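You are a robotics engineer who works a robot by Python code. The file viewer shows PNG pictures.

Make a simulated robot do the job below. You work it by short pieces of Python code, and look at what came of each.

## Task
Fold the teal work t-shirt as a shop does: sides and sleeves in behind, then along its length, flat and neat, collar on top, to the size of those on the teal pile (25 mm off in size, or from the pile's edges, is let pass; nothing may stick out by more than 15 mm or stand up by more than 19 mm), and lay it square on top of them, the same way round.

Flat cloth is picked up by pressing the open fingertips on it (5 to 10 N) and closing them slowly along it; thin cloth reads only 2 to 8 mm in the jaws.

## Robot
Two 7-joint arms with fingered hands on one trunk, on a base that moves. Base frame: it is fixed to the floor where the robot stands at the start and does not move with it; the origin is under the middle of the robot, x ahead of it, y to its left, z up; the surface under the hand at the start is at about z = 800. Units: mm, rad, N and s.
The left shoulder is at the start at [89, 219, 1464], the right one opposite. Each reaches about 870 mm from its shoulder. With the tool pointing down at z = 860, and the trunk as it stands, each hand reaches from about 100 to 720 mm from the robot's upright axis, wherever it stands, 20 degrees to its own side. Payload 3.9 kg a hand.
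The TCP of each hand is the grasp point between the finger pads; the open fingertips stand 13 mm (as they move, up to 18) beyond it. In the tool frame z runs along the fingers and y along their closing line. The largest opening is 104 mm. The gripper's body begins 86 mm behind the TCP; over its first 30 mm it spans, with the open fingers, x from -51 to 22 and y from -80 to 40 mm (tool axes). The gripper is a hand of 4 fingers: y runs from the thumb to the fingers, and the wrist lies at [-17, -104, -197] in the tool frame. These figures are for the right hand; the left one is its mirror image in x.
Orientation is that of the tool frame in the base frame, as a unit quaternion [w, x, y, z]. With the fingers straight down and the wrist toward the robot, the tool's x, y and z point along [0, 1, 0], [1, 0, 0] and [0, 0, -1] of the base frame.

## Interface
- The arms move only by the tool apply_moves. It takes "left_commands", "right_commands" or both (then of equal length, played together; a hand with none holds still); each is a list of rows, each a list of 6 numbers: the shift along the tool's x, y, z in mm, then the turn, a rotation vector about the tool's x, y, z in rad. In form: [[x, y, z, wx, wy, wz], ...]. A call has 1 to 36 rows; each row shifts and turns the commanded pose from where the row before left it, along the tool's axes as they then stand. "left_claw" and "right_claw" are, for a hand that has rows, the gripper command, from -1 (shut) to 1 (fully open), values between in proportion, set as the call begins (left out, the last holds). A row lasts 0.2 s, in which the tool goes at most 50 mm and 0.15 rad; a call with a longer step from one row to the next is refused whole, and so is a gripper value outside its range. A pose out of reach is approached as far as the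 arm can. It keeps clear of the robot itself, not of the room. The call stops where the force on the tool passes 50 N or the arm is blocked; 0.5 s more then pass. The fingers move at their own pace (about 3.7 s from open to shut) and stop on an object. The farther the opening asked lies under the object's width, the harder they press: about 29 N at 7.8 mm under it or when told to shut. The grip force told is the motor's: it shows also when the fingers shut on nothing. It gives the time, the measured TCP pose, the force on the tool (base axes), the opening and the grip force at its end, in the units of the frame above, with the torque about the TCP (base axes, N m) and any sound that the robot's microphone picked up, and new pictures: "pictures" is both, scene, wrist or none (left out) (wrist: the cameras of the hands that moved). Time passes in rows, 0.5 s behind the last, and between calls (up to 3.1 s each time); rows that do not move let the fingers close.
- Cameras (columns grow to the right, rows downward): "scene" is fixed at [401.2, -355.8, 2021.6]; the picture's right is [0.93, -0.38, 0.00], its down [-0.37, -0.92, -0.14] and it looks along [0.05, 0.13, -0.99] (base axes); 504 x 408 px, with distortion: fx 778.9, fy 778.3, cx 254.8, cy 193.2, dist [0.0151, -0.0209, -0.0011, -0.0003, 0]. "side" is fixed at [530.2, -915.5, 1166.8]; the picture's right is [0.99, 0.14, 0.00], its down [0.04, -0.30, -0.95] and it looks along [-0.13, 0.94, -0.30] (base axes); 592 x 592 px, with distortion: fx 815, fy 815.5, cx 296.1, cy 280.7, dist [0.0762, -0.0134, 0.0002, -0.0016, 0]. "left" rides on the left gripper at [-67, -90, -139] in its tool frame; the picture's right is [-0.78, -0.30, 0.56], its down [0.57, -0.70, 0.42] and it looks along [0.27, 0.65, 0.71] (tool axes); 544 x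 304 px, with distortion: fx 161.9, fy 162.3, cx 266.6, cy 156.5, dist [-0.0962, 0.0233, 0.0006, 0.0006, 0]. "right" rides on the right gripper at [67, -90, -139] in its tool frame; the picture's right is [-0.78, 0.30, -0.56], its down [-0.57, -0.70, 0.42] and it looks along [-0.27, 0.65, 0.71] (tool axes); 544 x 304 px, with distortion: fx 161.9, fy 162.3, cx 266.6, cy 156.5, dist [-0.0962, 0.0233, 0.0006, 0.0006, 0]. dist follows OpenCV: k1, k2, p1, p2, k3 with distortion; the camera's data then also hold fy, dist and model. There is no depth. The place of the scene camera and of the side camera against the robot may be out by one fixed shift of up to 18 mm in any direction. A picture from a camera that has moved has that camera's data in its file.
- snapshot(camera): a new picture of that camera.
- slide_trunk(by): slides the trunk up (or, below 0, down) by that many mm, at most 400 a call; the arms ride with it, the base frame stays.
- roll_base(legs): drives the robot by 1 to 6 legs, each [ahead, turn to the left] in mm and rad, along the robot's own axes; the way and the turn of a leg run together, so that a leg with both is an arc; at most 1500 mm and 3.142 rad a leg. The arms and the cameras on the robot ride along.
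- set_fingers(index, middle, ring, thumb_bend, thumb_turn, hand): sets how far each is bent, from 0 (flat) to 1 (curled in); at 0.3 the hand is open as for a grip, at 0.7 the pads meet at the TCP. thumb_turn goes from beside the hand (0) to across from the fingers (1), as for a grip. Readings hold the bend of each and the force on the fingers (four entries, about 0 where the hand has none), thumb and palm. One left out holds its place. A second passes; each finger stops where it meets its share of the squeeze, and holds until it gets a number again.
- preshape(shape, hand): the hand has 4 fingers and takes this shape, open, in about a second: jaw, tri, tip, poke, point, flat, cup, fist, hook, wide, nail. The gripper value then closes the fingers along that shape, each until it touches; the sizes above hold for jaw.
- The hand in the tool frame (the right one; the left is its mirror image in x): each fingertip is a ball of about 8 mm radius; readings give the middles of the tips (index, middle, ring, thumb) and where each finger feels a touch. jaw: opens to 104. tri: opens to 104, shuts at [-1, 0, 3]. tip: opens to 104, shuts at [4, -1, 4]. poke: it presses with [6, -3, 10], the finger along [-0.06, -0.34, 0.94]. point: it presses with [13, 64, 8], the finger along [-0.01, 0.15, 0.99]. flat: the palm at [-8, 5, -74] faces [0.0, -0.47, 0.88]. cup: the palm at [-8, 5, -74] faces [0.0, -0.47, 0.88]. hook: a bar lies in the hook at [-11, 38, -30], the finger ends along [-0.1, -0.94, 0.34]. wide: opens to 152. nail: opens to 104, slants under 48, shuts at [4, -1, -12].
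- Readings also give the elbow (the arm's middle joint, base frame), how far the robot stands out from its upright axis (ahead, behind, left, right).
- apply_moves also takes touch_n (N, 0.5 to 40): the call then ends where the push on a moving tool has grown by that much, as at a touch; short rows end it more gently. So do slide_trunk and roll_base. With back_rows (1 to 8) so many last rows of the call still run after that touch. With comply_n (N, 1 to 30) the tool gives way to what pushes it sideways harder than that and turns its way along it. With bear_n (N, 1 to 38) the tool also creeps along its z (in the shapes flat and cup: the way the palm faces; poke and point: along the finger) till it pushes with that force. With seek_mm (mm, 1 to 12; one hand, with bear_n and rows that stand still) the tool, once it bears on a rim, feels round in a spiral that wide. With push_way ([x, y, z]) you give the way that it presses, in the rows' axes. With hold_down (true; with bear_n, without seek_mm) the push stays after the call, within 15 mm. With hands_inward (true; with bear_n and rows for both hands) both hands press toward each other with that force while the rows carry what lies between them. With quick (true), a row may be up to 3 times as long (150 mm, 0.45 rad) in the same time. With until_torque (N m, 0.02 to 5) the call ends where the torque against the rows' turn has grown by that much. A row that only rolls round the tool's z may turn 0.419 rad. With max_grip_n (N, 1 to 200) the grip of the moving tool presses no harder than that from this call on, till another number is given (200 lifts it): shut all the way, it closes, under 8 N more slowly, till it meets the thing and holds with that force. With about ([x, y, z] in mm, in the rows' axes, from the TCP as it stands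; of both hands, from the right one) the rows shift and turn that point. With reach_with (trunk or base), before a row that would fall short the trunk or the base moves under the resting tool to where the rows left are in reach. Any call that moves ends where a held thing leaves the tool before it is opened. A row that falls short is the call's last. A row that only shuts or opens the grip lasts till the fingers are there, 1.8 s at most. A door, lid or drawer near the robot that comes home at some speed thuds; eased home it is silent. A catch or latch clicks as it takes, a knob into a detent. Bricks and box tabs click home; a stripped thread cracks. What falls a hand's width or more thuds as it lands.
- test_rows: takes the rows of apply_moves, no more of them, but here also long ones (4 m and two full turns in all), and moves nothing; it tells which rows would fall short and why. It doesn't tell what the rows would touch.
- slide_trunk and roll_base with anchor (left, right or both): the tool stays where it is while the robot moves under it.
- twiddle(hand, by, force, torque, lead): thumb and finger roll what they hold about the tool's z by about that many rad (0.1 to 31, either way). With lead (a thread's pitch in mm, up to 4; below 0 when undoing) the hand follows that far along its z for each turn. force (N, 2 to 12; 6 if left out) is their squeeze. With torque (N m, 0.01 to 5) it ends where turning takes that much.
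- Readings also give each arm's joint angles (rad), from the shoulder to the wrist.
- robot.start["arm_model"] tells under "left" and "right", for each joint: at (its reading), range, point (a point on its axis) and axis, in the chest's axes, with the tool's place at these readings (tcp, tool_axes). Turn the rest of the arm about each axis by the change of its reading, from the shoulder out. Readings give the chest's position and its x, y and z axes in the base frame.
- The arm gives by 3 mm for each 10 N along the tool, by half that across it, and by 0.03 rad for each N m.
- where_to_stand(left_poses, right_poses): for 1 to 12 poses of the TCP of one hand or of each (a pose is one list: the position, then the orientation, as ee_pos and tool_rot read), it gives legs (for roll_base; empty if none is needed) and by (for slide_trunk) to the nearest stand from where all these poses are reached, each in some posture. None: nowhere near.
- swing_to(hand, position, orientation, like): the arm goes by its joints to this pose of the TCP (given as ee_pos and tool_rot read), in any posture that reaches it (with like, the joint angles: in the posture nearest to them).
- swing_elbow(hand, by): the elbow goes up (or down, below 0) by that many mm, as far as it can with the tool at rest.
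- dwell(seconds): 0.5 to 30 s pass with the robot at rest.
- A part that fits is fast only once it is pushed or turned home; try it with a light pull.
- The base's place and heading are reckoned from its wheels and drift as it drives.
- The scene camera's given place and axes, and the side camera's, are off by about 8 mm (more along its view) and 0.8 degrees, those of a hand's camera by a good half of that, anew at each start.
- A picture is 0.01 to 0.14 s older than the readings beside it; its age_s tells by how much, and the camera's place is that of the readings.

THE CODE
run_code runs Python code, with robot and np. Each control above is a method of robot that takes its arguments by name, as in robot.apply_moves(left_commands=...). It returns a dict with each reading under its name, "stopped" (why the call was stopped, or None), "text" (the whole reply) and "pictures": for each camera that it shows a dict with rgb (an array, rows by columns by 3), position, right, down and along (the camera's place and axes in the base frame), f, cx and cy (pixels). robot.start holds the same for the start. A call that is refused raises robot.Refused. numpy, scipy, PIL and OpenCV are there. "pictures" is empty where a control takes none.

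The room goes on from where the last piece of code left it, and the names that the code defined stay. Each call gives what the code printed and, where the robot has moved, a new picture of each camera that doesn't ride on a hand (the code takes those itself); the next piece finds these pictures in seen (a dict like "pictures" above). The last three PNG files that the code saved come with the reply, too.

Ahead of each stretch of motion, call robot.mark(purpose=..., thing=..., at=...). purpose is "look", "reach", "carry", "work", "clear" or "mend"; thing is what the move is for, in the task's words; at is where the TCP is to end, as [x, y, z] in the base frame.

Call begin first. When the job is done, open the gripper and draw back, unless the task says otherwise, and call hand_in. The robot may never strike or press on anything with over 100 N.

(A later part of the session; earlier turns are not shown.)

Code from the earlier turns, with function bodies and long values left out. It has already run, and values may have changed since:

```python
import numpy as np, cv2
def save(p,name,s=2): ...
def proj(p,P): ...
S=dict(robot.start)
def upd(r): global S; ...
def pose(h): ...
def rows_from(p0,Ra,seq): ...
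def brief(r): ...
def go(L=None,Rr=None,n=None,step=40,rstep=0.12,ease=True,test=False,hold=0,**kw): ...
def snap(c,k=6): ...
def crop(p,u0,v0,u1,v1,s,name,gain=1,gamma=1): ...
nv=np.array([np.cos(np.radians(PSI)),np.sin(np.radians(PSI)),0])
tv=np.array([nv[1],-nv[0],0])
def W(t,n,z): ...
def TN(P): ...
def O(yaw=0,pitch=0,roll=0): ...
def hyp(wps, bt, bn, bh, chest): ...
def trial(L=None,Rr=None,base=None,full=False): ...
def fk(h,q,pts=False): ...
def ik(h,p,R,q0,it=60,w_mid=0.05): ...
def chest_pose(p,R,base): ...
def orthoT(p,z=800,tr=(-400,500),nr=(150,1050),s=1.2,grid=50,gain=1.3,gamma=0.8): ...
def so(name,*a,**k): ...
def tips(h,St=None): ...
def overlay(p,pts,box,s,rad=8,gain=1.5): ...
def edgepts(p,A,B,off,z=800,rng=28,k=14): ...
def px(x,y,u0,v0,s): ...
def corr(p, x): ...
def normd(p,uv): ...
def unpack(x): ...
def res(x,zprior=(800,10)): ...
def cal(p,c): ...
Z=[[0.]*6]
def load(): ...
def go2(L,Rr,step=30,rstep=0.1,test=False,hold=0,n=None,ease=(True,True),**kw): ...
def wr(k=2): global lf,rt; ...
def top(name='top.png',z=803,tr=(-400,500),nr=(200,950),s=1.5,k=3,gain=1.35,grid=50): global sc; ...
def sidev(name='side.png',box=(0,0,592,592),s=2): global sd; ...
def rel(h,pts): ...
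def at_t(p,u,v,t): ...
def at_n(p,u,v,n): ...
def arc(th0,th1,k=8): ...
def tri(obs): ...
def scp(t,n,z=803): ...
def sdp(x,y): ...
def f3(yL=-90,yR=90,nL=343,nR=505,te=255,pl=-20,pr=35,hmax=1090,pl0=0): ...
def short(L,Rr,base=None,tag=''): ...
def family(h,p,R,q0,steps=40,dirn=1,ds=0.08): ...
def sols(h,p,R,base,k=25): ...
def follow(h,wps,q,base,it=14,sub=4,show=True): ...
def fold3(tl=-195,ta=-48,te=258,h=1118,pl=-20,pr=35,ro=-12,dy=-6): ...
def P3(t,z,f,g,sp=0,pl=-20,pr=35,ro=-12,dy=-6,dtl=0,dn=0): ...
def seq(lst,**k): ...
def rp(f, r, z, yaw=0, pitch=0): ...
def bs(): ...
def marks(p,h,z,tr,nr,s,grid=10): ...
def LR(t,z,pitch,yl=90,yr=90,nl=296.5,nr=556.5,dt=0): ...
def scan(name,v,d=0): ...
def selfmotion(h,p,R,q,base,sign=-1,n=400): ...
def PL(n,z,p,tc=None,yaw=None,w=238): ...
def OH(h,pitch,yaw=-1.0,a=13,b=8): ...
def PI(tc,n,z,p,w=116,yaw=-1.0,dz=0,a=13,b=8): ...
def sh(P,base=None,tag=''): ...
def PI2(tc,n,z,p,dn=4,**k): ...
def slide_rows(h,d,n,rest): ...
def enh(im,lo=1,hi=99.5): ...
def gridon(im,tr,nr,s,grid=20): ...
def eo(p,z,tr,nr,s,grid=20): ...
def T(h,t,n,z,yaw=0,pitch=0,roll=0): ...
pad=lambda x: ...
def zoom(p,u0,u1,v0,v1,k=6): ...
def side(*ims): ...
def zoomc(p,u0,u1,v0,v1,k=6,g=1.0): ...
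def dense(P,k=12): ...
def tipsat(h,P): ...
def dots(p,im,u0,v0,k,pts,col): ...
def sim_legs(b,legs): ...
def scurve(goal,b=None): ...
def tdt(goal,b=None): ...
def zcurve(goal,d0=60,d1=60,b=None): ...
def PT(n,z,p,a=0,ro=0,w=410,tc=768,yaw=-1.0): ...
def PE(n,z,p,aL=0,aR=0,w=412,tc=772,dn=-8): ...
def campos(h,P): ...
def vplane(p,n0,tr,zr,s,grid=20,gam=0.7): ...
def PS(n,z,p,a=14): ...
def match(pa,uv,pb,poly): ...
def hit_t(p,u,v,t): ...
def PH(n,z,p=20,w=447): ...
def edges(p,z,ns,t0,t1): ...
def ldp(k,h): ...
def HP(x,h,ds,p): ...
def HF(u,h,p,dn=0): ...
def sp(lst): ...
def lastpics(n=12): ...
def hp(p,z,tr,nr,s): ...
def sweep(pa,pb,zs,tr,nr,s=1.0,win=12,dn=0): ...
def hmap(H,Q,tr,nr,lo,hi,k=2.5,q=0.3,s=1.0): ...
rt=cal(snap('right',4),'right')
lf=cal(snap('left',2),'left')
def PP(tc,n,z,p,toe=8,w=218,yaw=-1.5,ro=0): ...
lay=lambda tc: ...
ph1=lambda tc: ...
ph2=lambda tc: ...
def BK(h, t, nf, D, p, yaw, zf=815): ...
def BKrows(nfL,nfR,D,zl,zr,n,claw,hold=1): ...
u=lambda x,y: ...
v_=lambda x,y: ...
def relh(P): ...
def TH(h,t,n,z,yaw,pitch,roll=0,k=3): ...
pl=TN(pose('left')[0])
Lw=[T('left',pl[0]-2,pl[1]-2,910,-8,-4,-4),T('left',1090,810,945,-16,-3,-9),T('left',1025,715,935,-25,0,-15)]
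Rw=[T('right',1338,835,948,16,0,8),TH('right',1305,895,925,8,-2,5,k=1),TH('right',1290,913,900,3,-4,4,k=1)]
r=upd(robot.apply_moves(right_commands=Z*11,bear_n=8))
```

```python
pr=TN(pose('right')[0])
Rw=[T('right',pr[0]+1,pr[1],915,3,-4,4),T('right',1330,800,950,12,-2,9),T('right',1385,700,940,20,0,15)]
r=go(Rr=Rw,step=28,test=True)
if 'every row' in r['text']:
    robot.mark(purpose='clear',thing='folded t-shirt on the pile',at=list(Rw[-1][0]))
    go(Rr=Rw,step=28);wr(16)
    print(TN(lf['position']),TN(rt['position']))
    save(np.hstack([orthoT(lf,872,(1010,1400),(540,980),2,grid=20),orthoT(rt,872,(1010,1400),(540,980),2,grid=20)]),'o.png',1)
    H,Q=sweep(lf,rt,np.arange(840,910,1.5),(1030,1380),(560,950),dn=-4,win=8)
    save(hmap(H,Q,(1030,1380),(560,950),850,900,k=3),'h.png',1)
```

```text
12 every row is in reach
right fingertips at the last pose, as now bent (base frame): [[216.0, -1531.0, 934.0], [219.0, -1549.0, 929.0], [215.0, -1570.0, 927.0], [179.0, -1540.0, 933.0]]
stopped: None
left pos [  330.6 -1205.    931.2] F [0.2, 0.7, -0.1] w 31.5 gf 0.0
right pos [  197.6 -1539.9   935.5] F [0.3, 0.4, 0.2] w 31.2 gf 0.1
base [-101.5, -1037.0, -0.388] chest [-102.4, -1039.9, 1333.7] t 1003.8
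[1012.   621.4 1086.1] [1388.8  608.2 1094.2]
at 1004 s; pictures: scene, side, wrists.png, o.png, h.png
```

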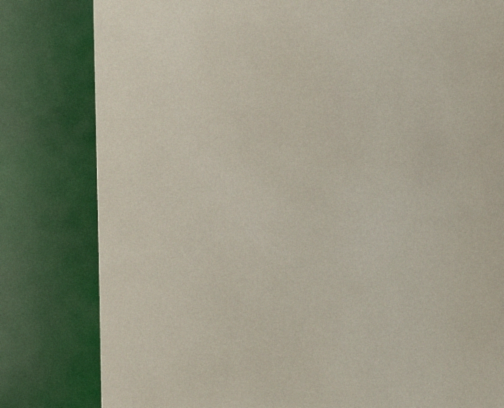

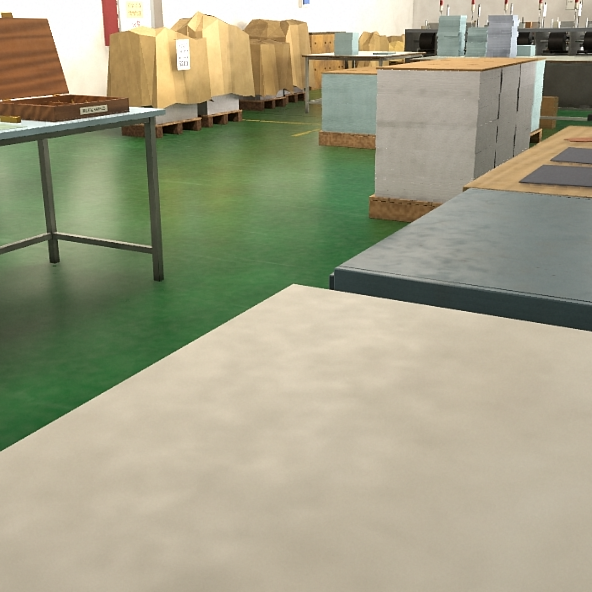

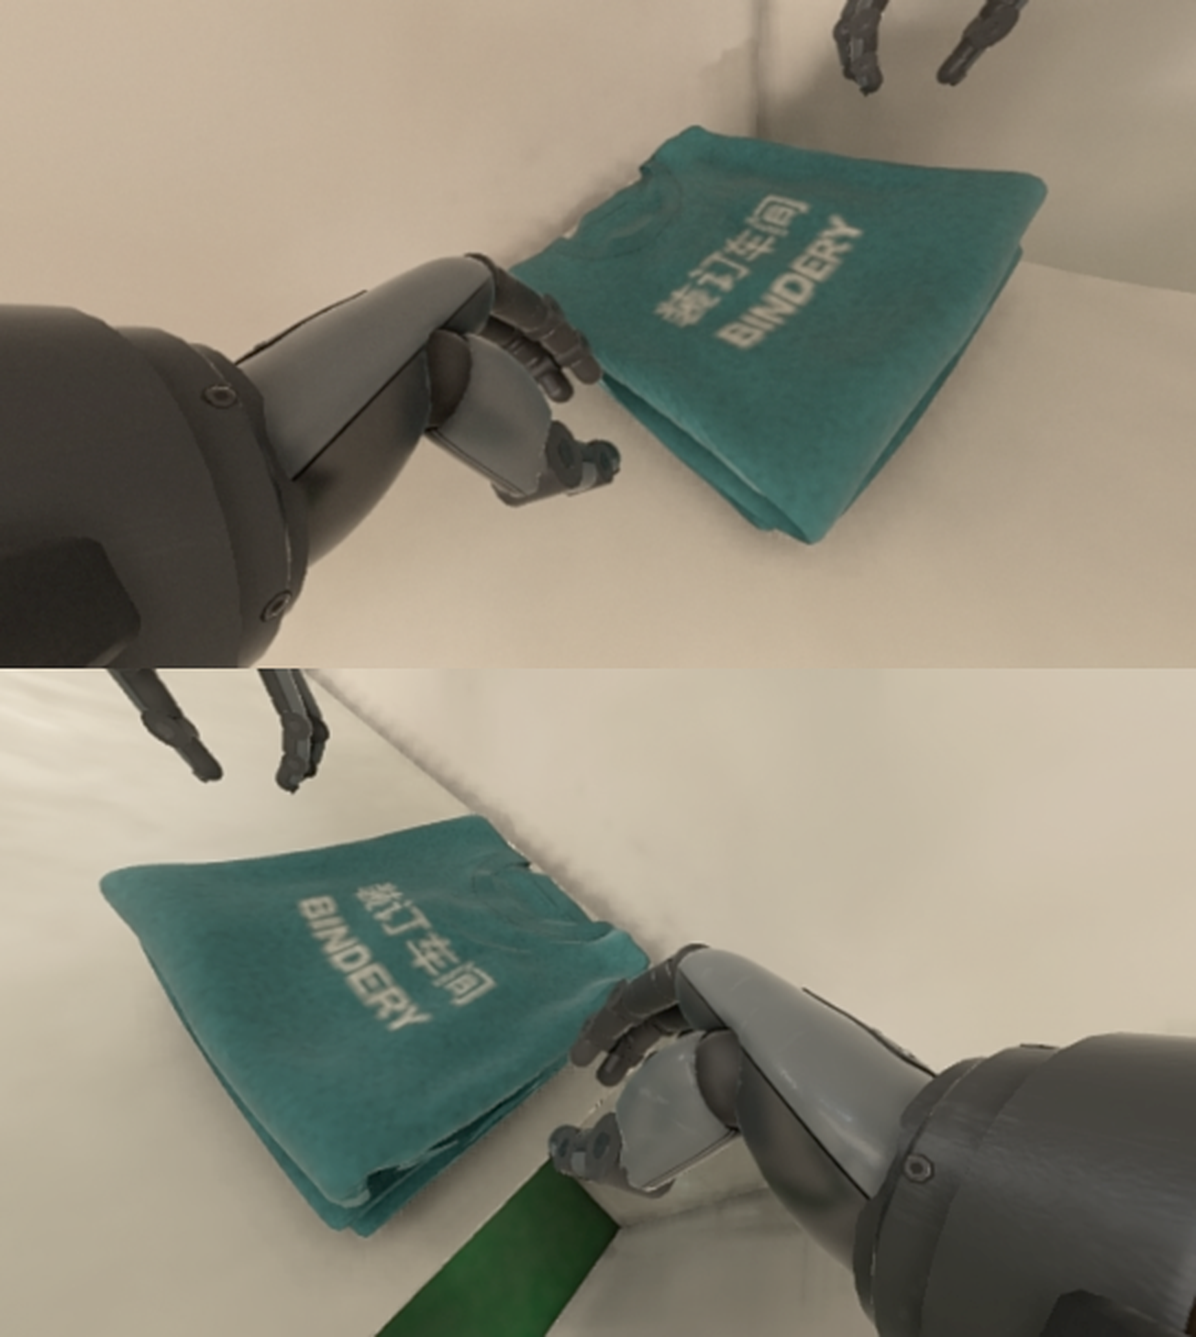

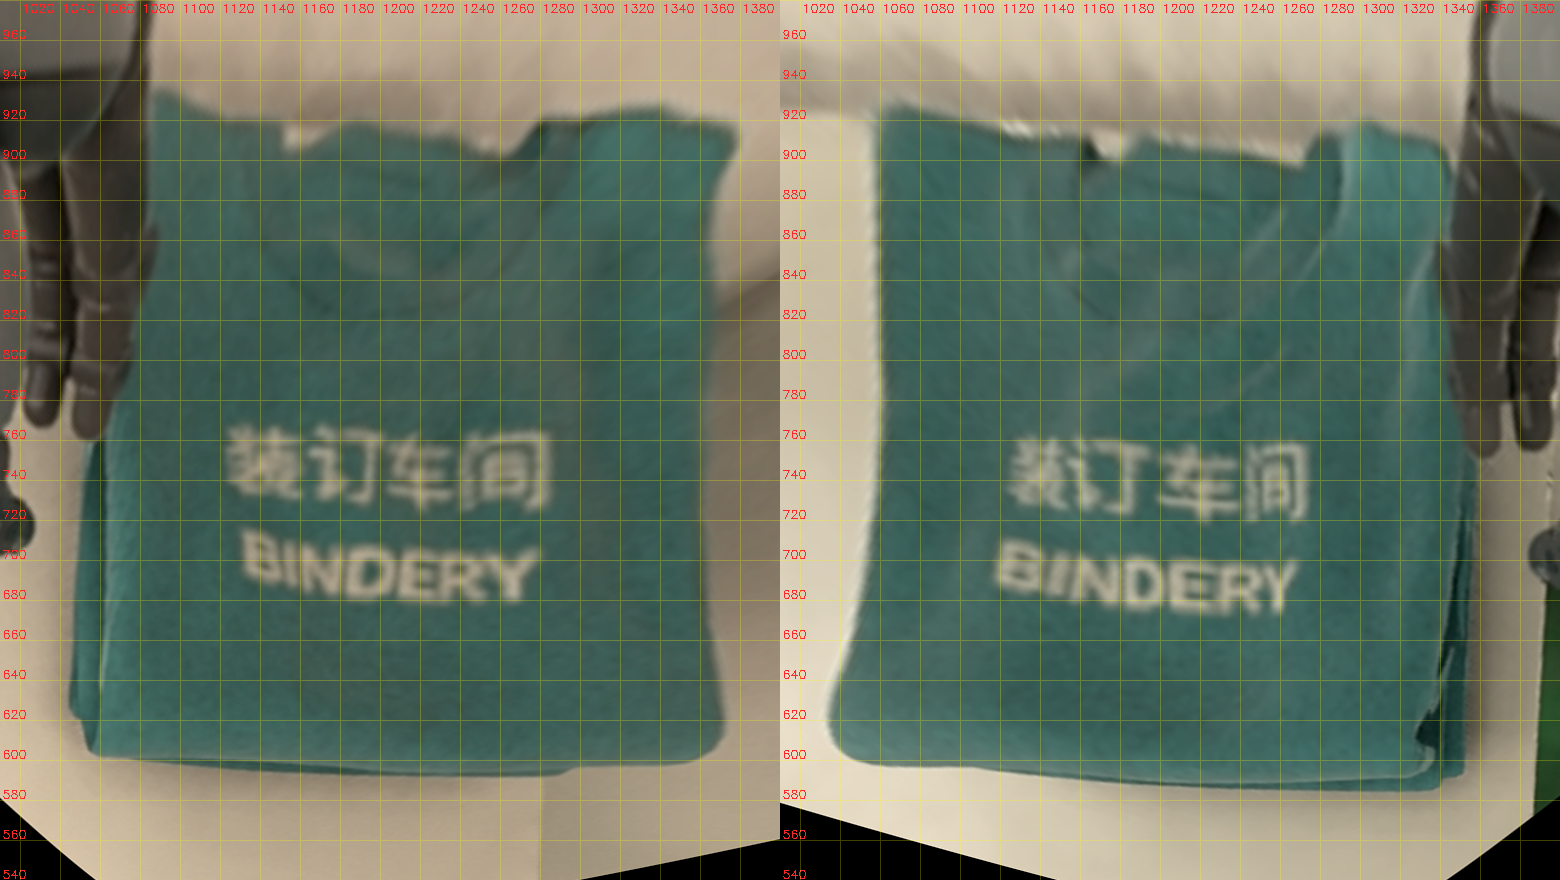

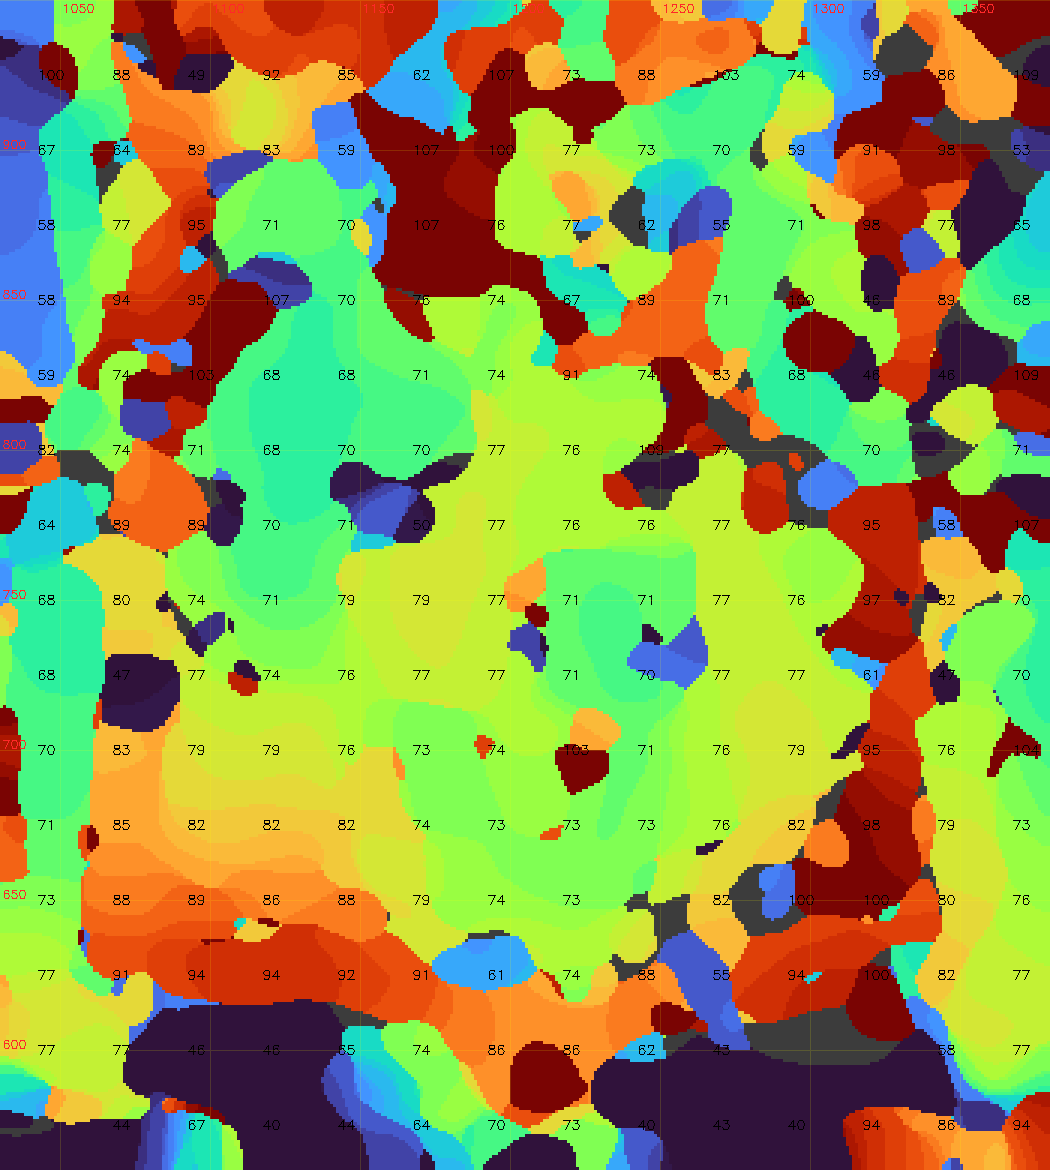

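```python
save(zoomc(rt,35,305,55,265,5,0.8),'z.png',1)
def tplane(p,t0,nr,zr,s,k=np.tan(np.radians(2.3)),grid=10,gam=0.7):
    ns=np.arange(nr[0],nr[1],1/s);zs=np.arange(zr[1],zr[0],-1/s)
    Zz,Nn=np.meshgrid(zs,ns,indexing='ij')
    P_=(t0+k*(Nn-600))[...,None]*tv+Nn[...,None]*nv+Zz[...,None]*np.array([0,0,1.])
    uv=proj(p,P_).astype(np.float32);im=cv2.remap(p['rgb'],uv[...,0],uv[...,1],cv2.INTER_CUBIC).astype(float)
    im=(np.clip((im-5)/170,0,1)**gam*255).astype(np.uint8).copy()
    for z in range(int(np.ceil(zr[0]/grid)*grid),zr[1],grid):
        r_=int((zr[1]-z)*s);cv2.line(im,(0,r_),(im.shape[1],r_),(255,200,0),1);cv2.putText(im,str(z),(2,r_-2),0,0.4,(255,0,0),1)
    for n in range(int(np.ceil(nr[0]/20)*20),nr[1],20):
        c=int((n-nr[0])*s);cv2.line(im,(c,0),(c,10),(255,0,0),1);cv2.putText(im,str(n),(c-12,22),0,0.4,(255,0,0),1)
    return im
save(np.vstack([tplane(lf,1320,(570,950),(850,925),3.5),tplane(rt,1068,(570,950),(850,925),3.5)]),'o.png',1)
lfA,rtA=lf,rt
print(TN(np.array(S['right_elbow'])),TN(np.array(S['left_elbow'])))
```

```text
[1529.3  339.1 1323.1] [ 611.7  546.4 1243. ]
at 1004 s; pictures: z.png, o.png
```

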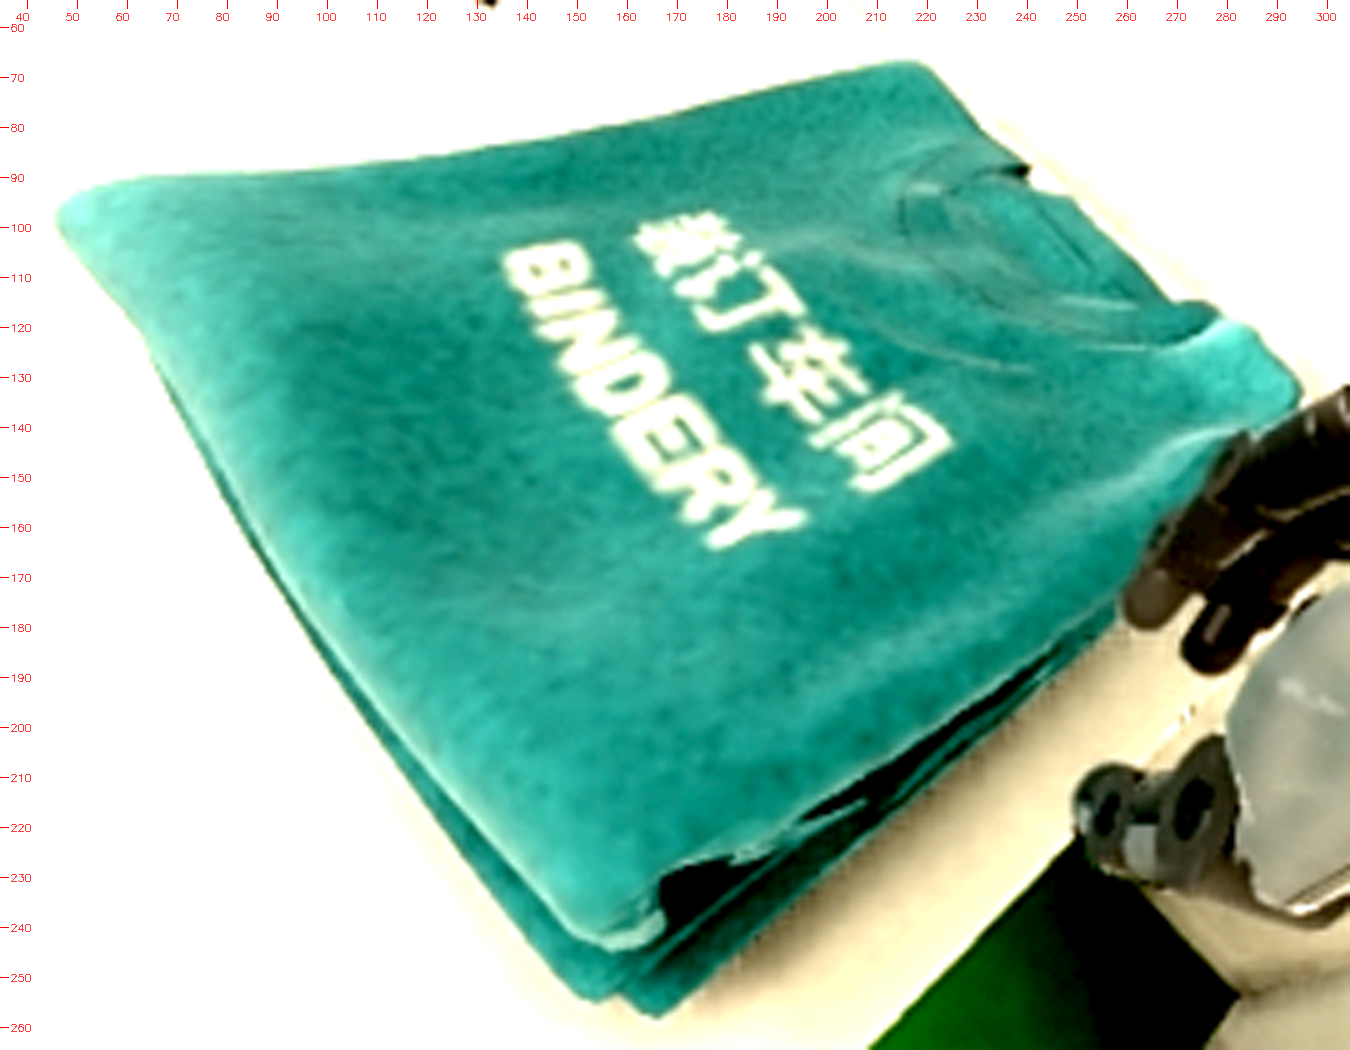

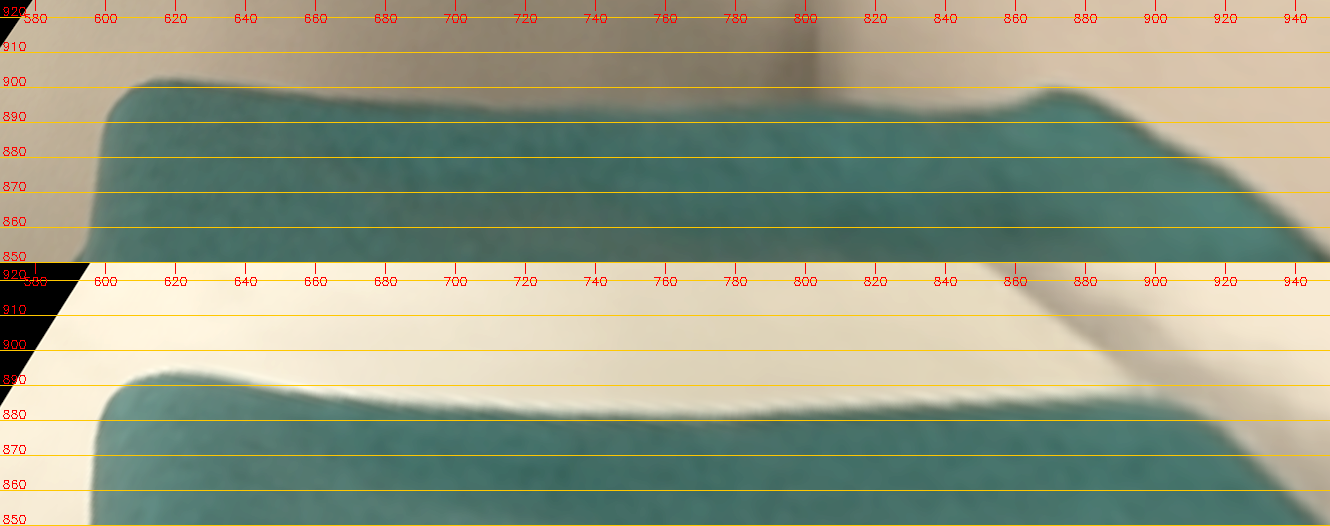

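```python
def FP(h,t,n,z,yaw,pitch=0,roll=None,k=1):
    if roll is None: roll=4 if h=='right' else -4
    return TH(h,t,n,z,yaw,pitch,roll,k)
Lw=[FP('left',1065,655,932,-14,0,-9),FP('left',1085,623,912,-8)]
Rw=[FP('right',1340,650,936,10,0,9),FP('right',1306,618,916,4)]
r=go2(Lw,Rw,step=22,test=True)
short(Lw+[FP('left',1085,623,872,-8)],Rw+[FP('right',1306,618,872,4)])
if 'every row' in r['text']:
    robot.mark(purpose='work',thing='near corners of the folded t-shirt, pressed flat',at=list(W(1195,597,878)))
    go2(Lw+[FP('left',1085,623,885,-8)],Rw+[FP('right',1306,618,885,4)],step=18)
    r=upd(robot.apply_moves(left_commands=Z*12,right_commands=Z*12,bear_n=12));print(r['stopped']);load()
    wr(4)
```

```text
9 every row is in reach
 None every row is in reach
rows 12 stopped None t 1006.5
left TN [1092.2  598.   891.3] F [ 0.8 -0.1 -0.4] M [ -83.3 -123.1   66.4] cop y None cop x None tips z [887.2 885.9 889.1 887.9] w 31.5 [0.0, 0.0, 0.1, 0.0, 0.0, 0.0]
right TN [1296.8  593.4  891.1] F [ 0.3  0.  -0.8] M [ 10.5 -34.2  11. ] cop y None cop x None tips z [888.1 886.  887.8 888.6] w 31.2 [0.0, 0.0, 0.1, 0.1, 0.0, 0.0]
None
left TN [1092.3  598.1  877.8] F [  3.1  -0.8 -12.1] M [-332.2  -29.3    2.6] cop y 27.6 cop x -2.4 tips z [874.  872.7 876.3 875.1] w 31.8 [0.0, 0.0, 0.1, 0.0, 0.1, 0.1]
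right TN [1295.3  594.   877.5] F [ -1.3  -1.  -12.1] M [-265.7 -188.1   92.9] cop y 21.9 cop x -15.5 tips z [874.7 872.8 875.4 874.6] w 31.5 [0.0, 0.1, 0.0, 0.1, 0.0, 0.0]
at 1010 s; pictures: scene, side, wrists.png
```

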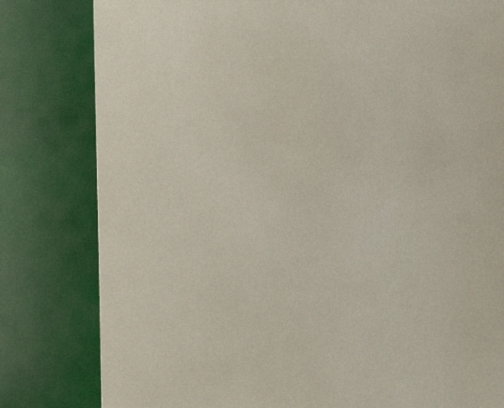

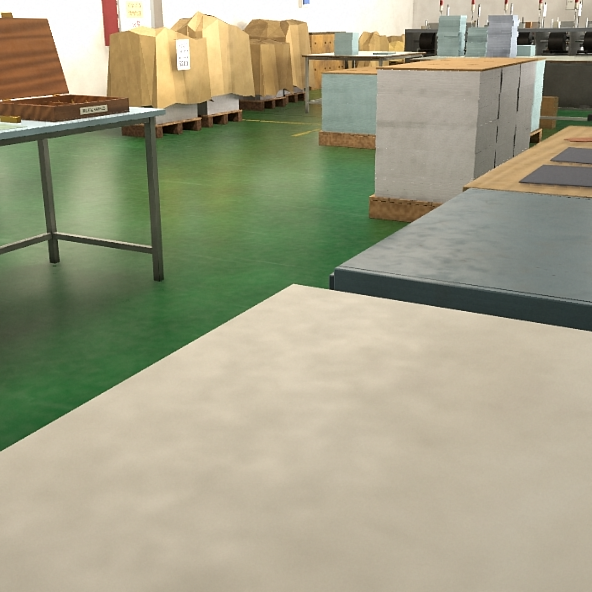

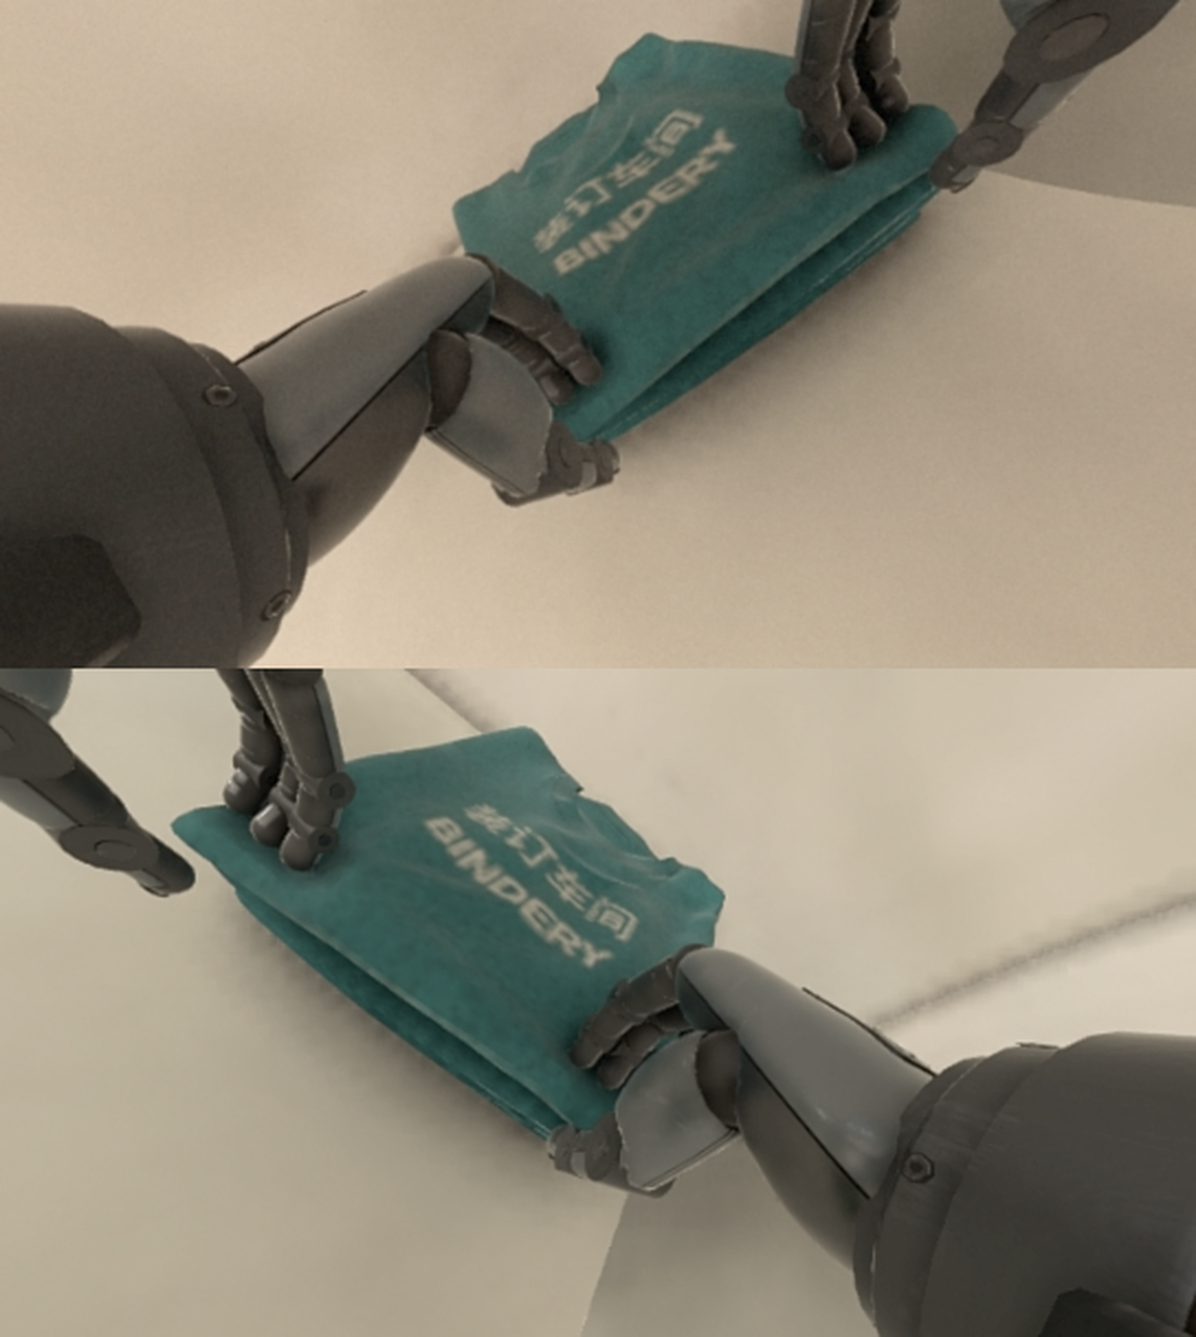

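```python
Lw=[FP('left',1085,623,905,-8),FP('left',1060,660,930,-14,0,-8)]
Rw=[FP('right',1306,618,905,4),FP('right',1315,690,925,4)]
go2(Lw,Rw,step=18,hold=2)
wr(12)
save(np.vstack([tplane(lf,1320,(570,950),(850,925),3.5),tplane(rt,1068,(570,950),(850,925),3.5)]),'o.png',1)
save(np.hstack([orthoT(lf,872,(1010,1400),(540,980),2,grid=20),orthoT(rt,872,(1010,1400),(540,980),2,grid=20)]),'o2.png',1)
print(TN(lf['position']),TN(rt['position']))
```

```text
rows 8 stopped None t 1011.6
left TN [1065.6  636.   930.7] F [ 0.7 -0.1  0.2] M [ -85.9 -105.3   63.5] cop y None cop x None tips z [927.1 925.  926.6 928.4] w 32.2 [0.0, 0.0, 0.0, 0.1, 0.1, 0.1]
right TN [1305.9  665.9  921.9] F [ 0.7  0.4 -0.2] M [ 71.2 -71.5  36.4] cop y None cop x None tips z [917.8 916.4 918.3 920.3] w 31.5 [0.1, 0.1, 0.0, 0.0, 0.0, 0.0]
[1088.8  538.7 1081.3] [1254.9  576.9 1073.9]
at 1012 s; pictures: scene, side, wrists.png, o.png, o2.png
```

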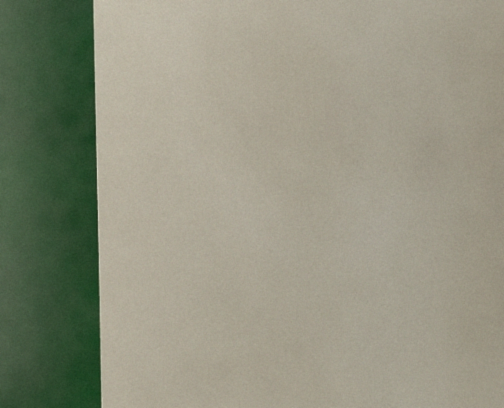

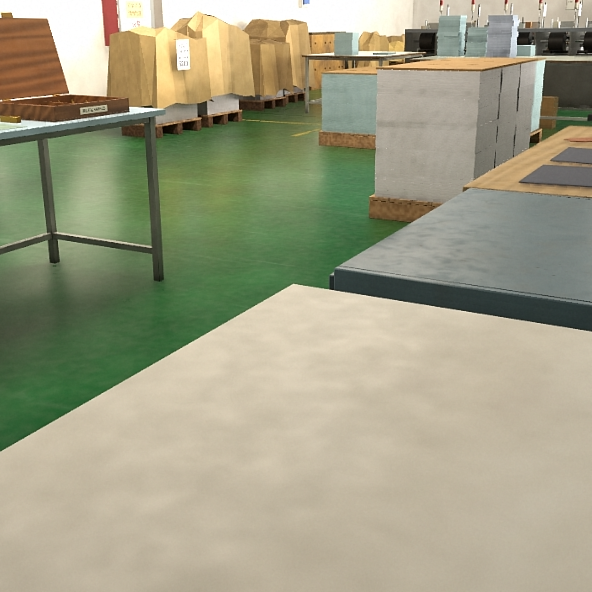

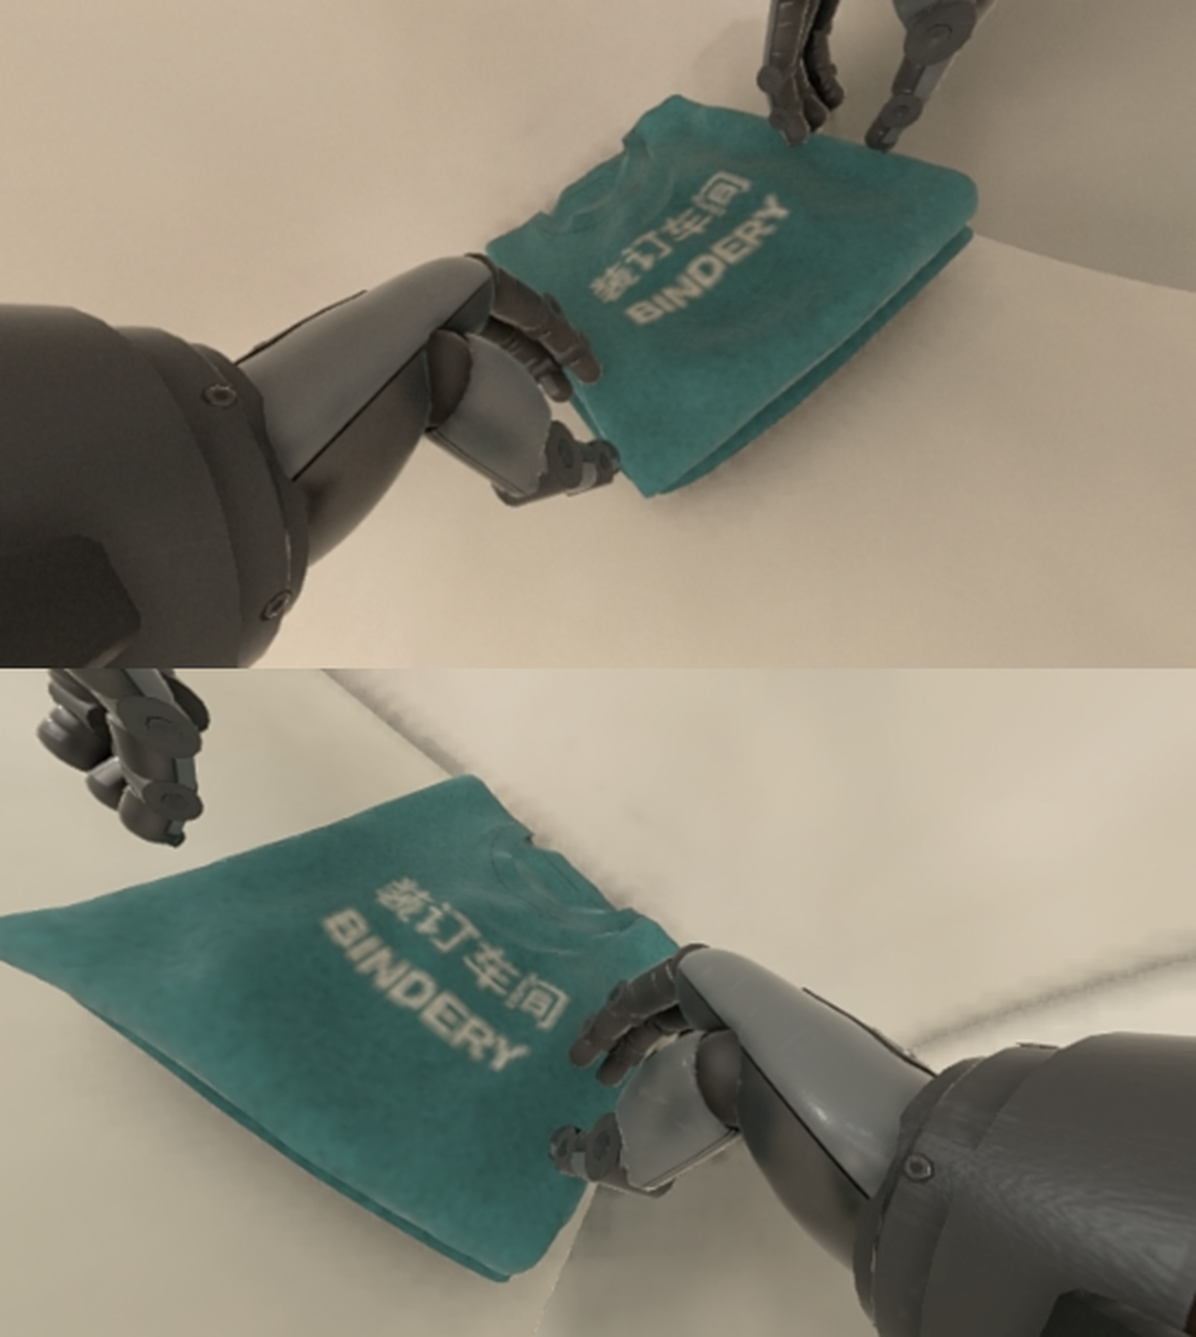

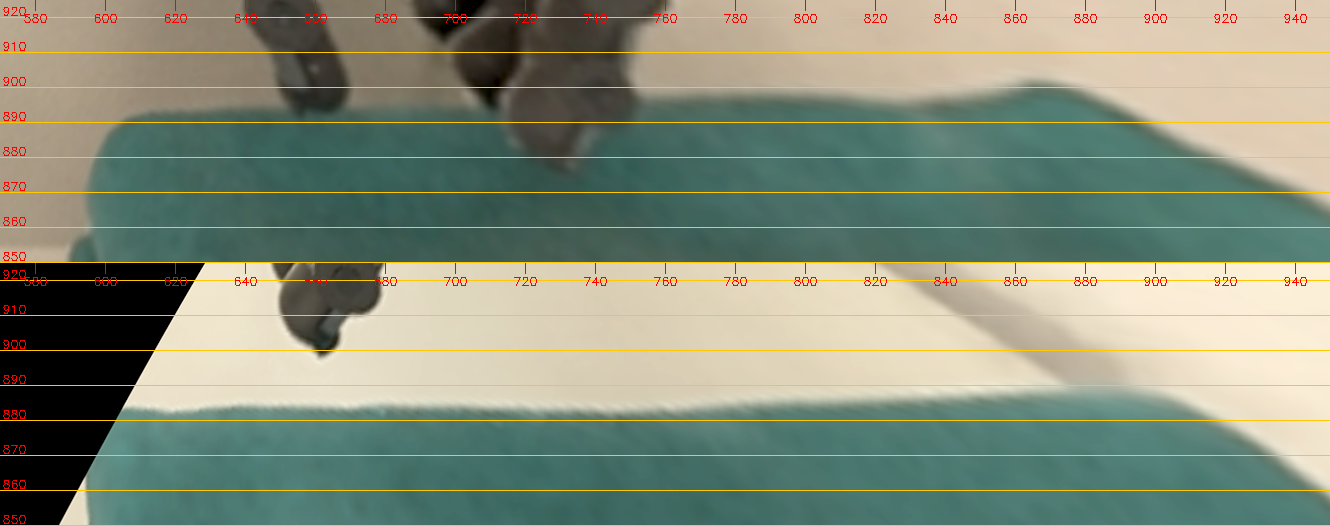

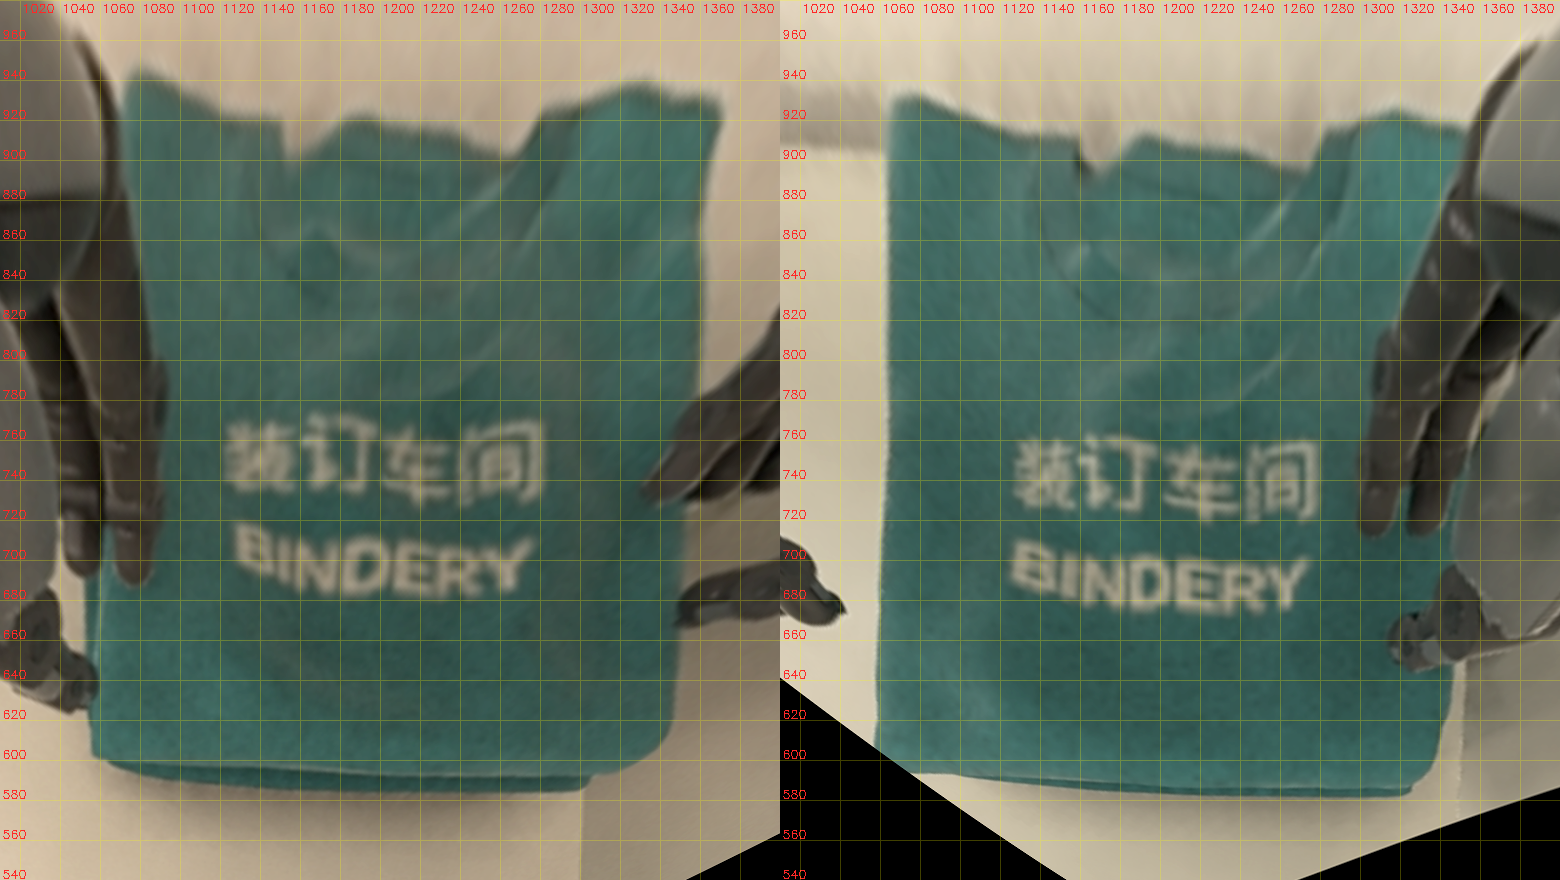

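```python
robot.mark(purpose='work',thing='right edge of the folded t-shirt, pressed flat',at=list(W(1315,765,878)))
go(Rr=[FP('right',1318,693,900,12),FP('right',1318,694,884,12)],step=16)
r=upd(robot.apply_moves(right_commands=Z*10,bear_n=13));load()
go(Rr=[FP('right',1318,696,908,12),FP('right',1320,742,916,12),FP('right',1322,788,908,12),FP('right',1322,790,884,12)],step=20)
r=upd(robot.apply_moves(right_commands=Z*10,bear_n=13));load()
go(Rr=[FP('right',1322,792,908,12),FP('right',1325,840,922,12),FP('right',1327,878,922,10)],step=20,hold=1)
wr(12)
save(tplane(lf,1320,(570,950),(850,925),3.5),'o.png',1)
save(marks(rt,'right',878,(1040,1400),(740,980),3,20),'o2.png',1)
```

```text
stopped: None
left pos [  243.8 -1216.6   930.4] F [0.2, 0.7, -0.3] w 32.2 gf 0.1
right pos [  191.9 -1459.9   889.5] F [0.5, 0.3, 0.5] w 31.5 gf 0.0
base [-101.5, -1037.0, -0.388] chest [-102.7, -1039.9, 1333.7] t 1013.1
left TN [1065.2  634.9  930.7] F [ 0.6 -0.2  0.2] M [-103.8  -94.5   55.7] cop y None cop x None tips z [927.2 925.  926.6 928.4] w 32.2 [0.1, 0.1, 0.0, 0.0, 0.0, 0.1]
right TN [1310.4  669.1  875.9] F [ -0.4  -1.7 -12.9] M [125.5 -56.4 -21.6] cop y -9.8 cop x -4.4 tips z [872.9 870.9 873.7 873.9] w 31.8 [0.0, 0.1, 0.1, 0.0, 0.0, 0.0]
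stopped: None
left pos [  243.8 -1216.7   930.3] F [0.2, 0.8, -0.2] w 32.2 gf 0.1
right pos [  280.5 -1497.2   881.7] F [-0.2, 0.3, 0.3] w 32.5 gf 0.0
base [-101.5, -1037.0, -0.388] chest [-102.4, -1040.0, 1333.6] t 1017.6
left TN [1065.   634.4  930.8] F [ 0.8 -0.3 -0. ] M [ -91.3 -113.8   64.2] cop y None cop x None tips z [927.3 925.1 926.7 928.5] w 32.2 [0.0, 0.0, 0.0, 0.0, 0.0, 0.1]
right TN [1317.3  764.5  875.3] F [ -0.1  -1.8 -12.6] M [  24.9 -165.3   51.6] cop y -2.0 cop x -13.1 tips z [871.8 871.  871.7 872.8] w 32.8 [0.0, 0.0, 0.1, 0.0, 0.0, 0.0]
stopped: None
left pos [  243.5 -1216.6   930.2] F [0.1, 0.8, 0.0] w 32.2 gf 0.2
right pos [  364.4 -1528.8   918.9] F [0.3, 0.2, -0.1] w 30.0 gf 0.0
base [-101.5, -1037.0, -0.388] chest [-102.3, -1040.1, 1333.7] t 1022.4
at 1022 s; pictures: scene, side, wrists.png, o.png, o2.png
```

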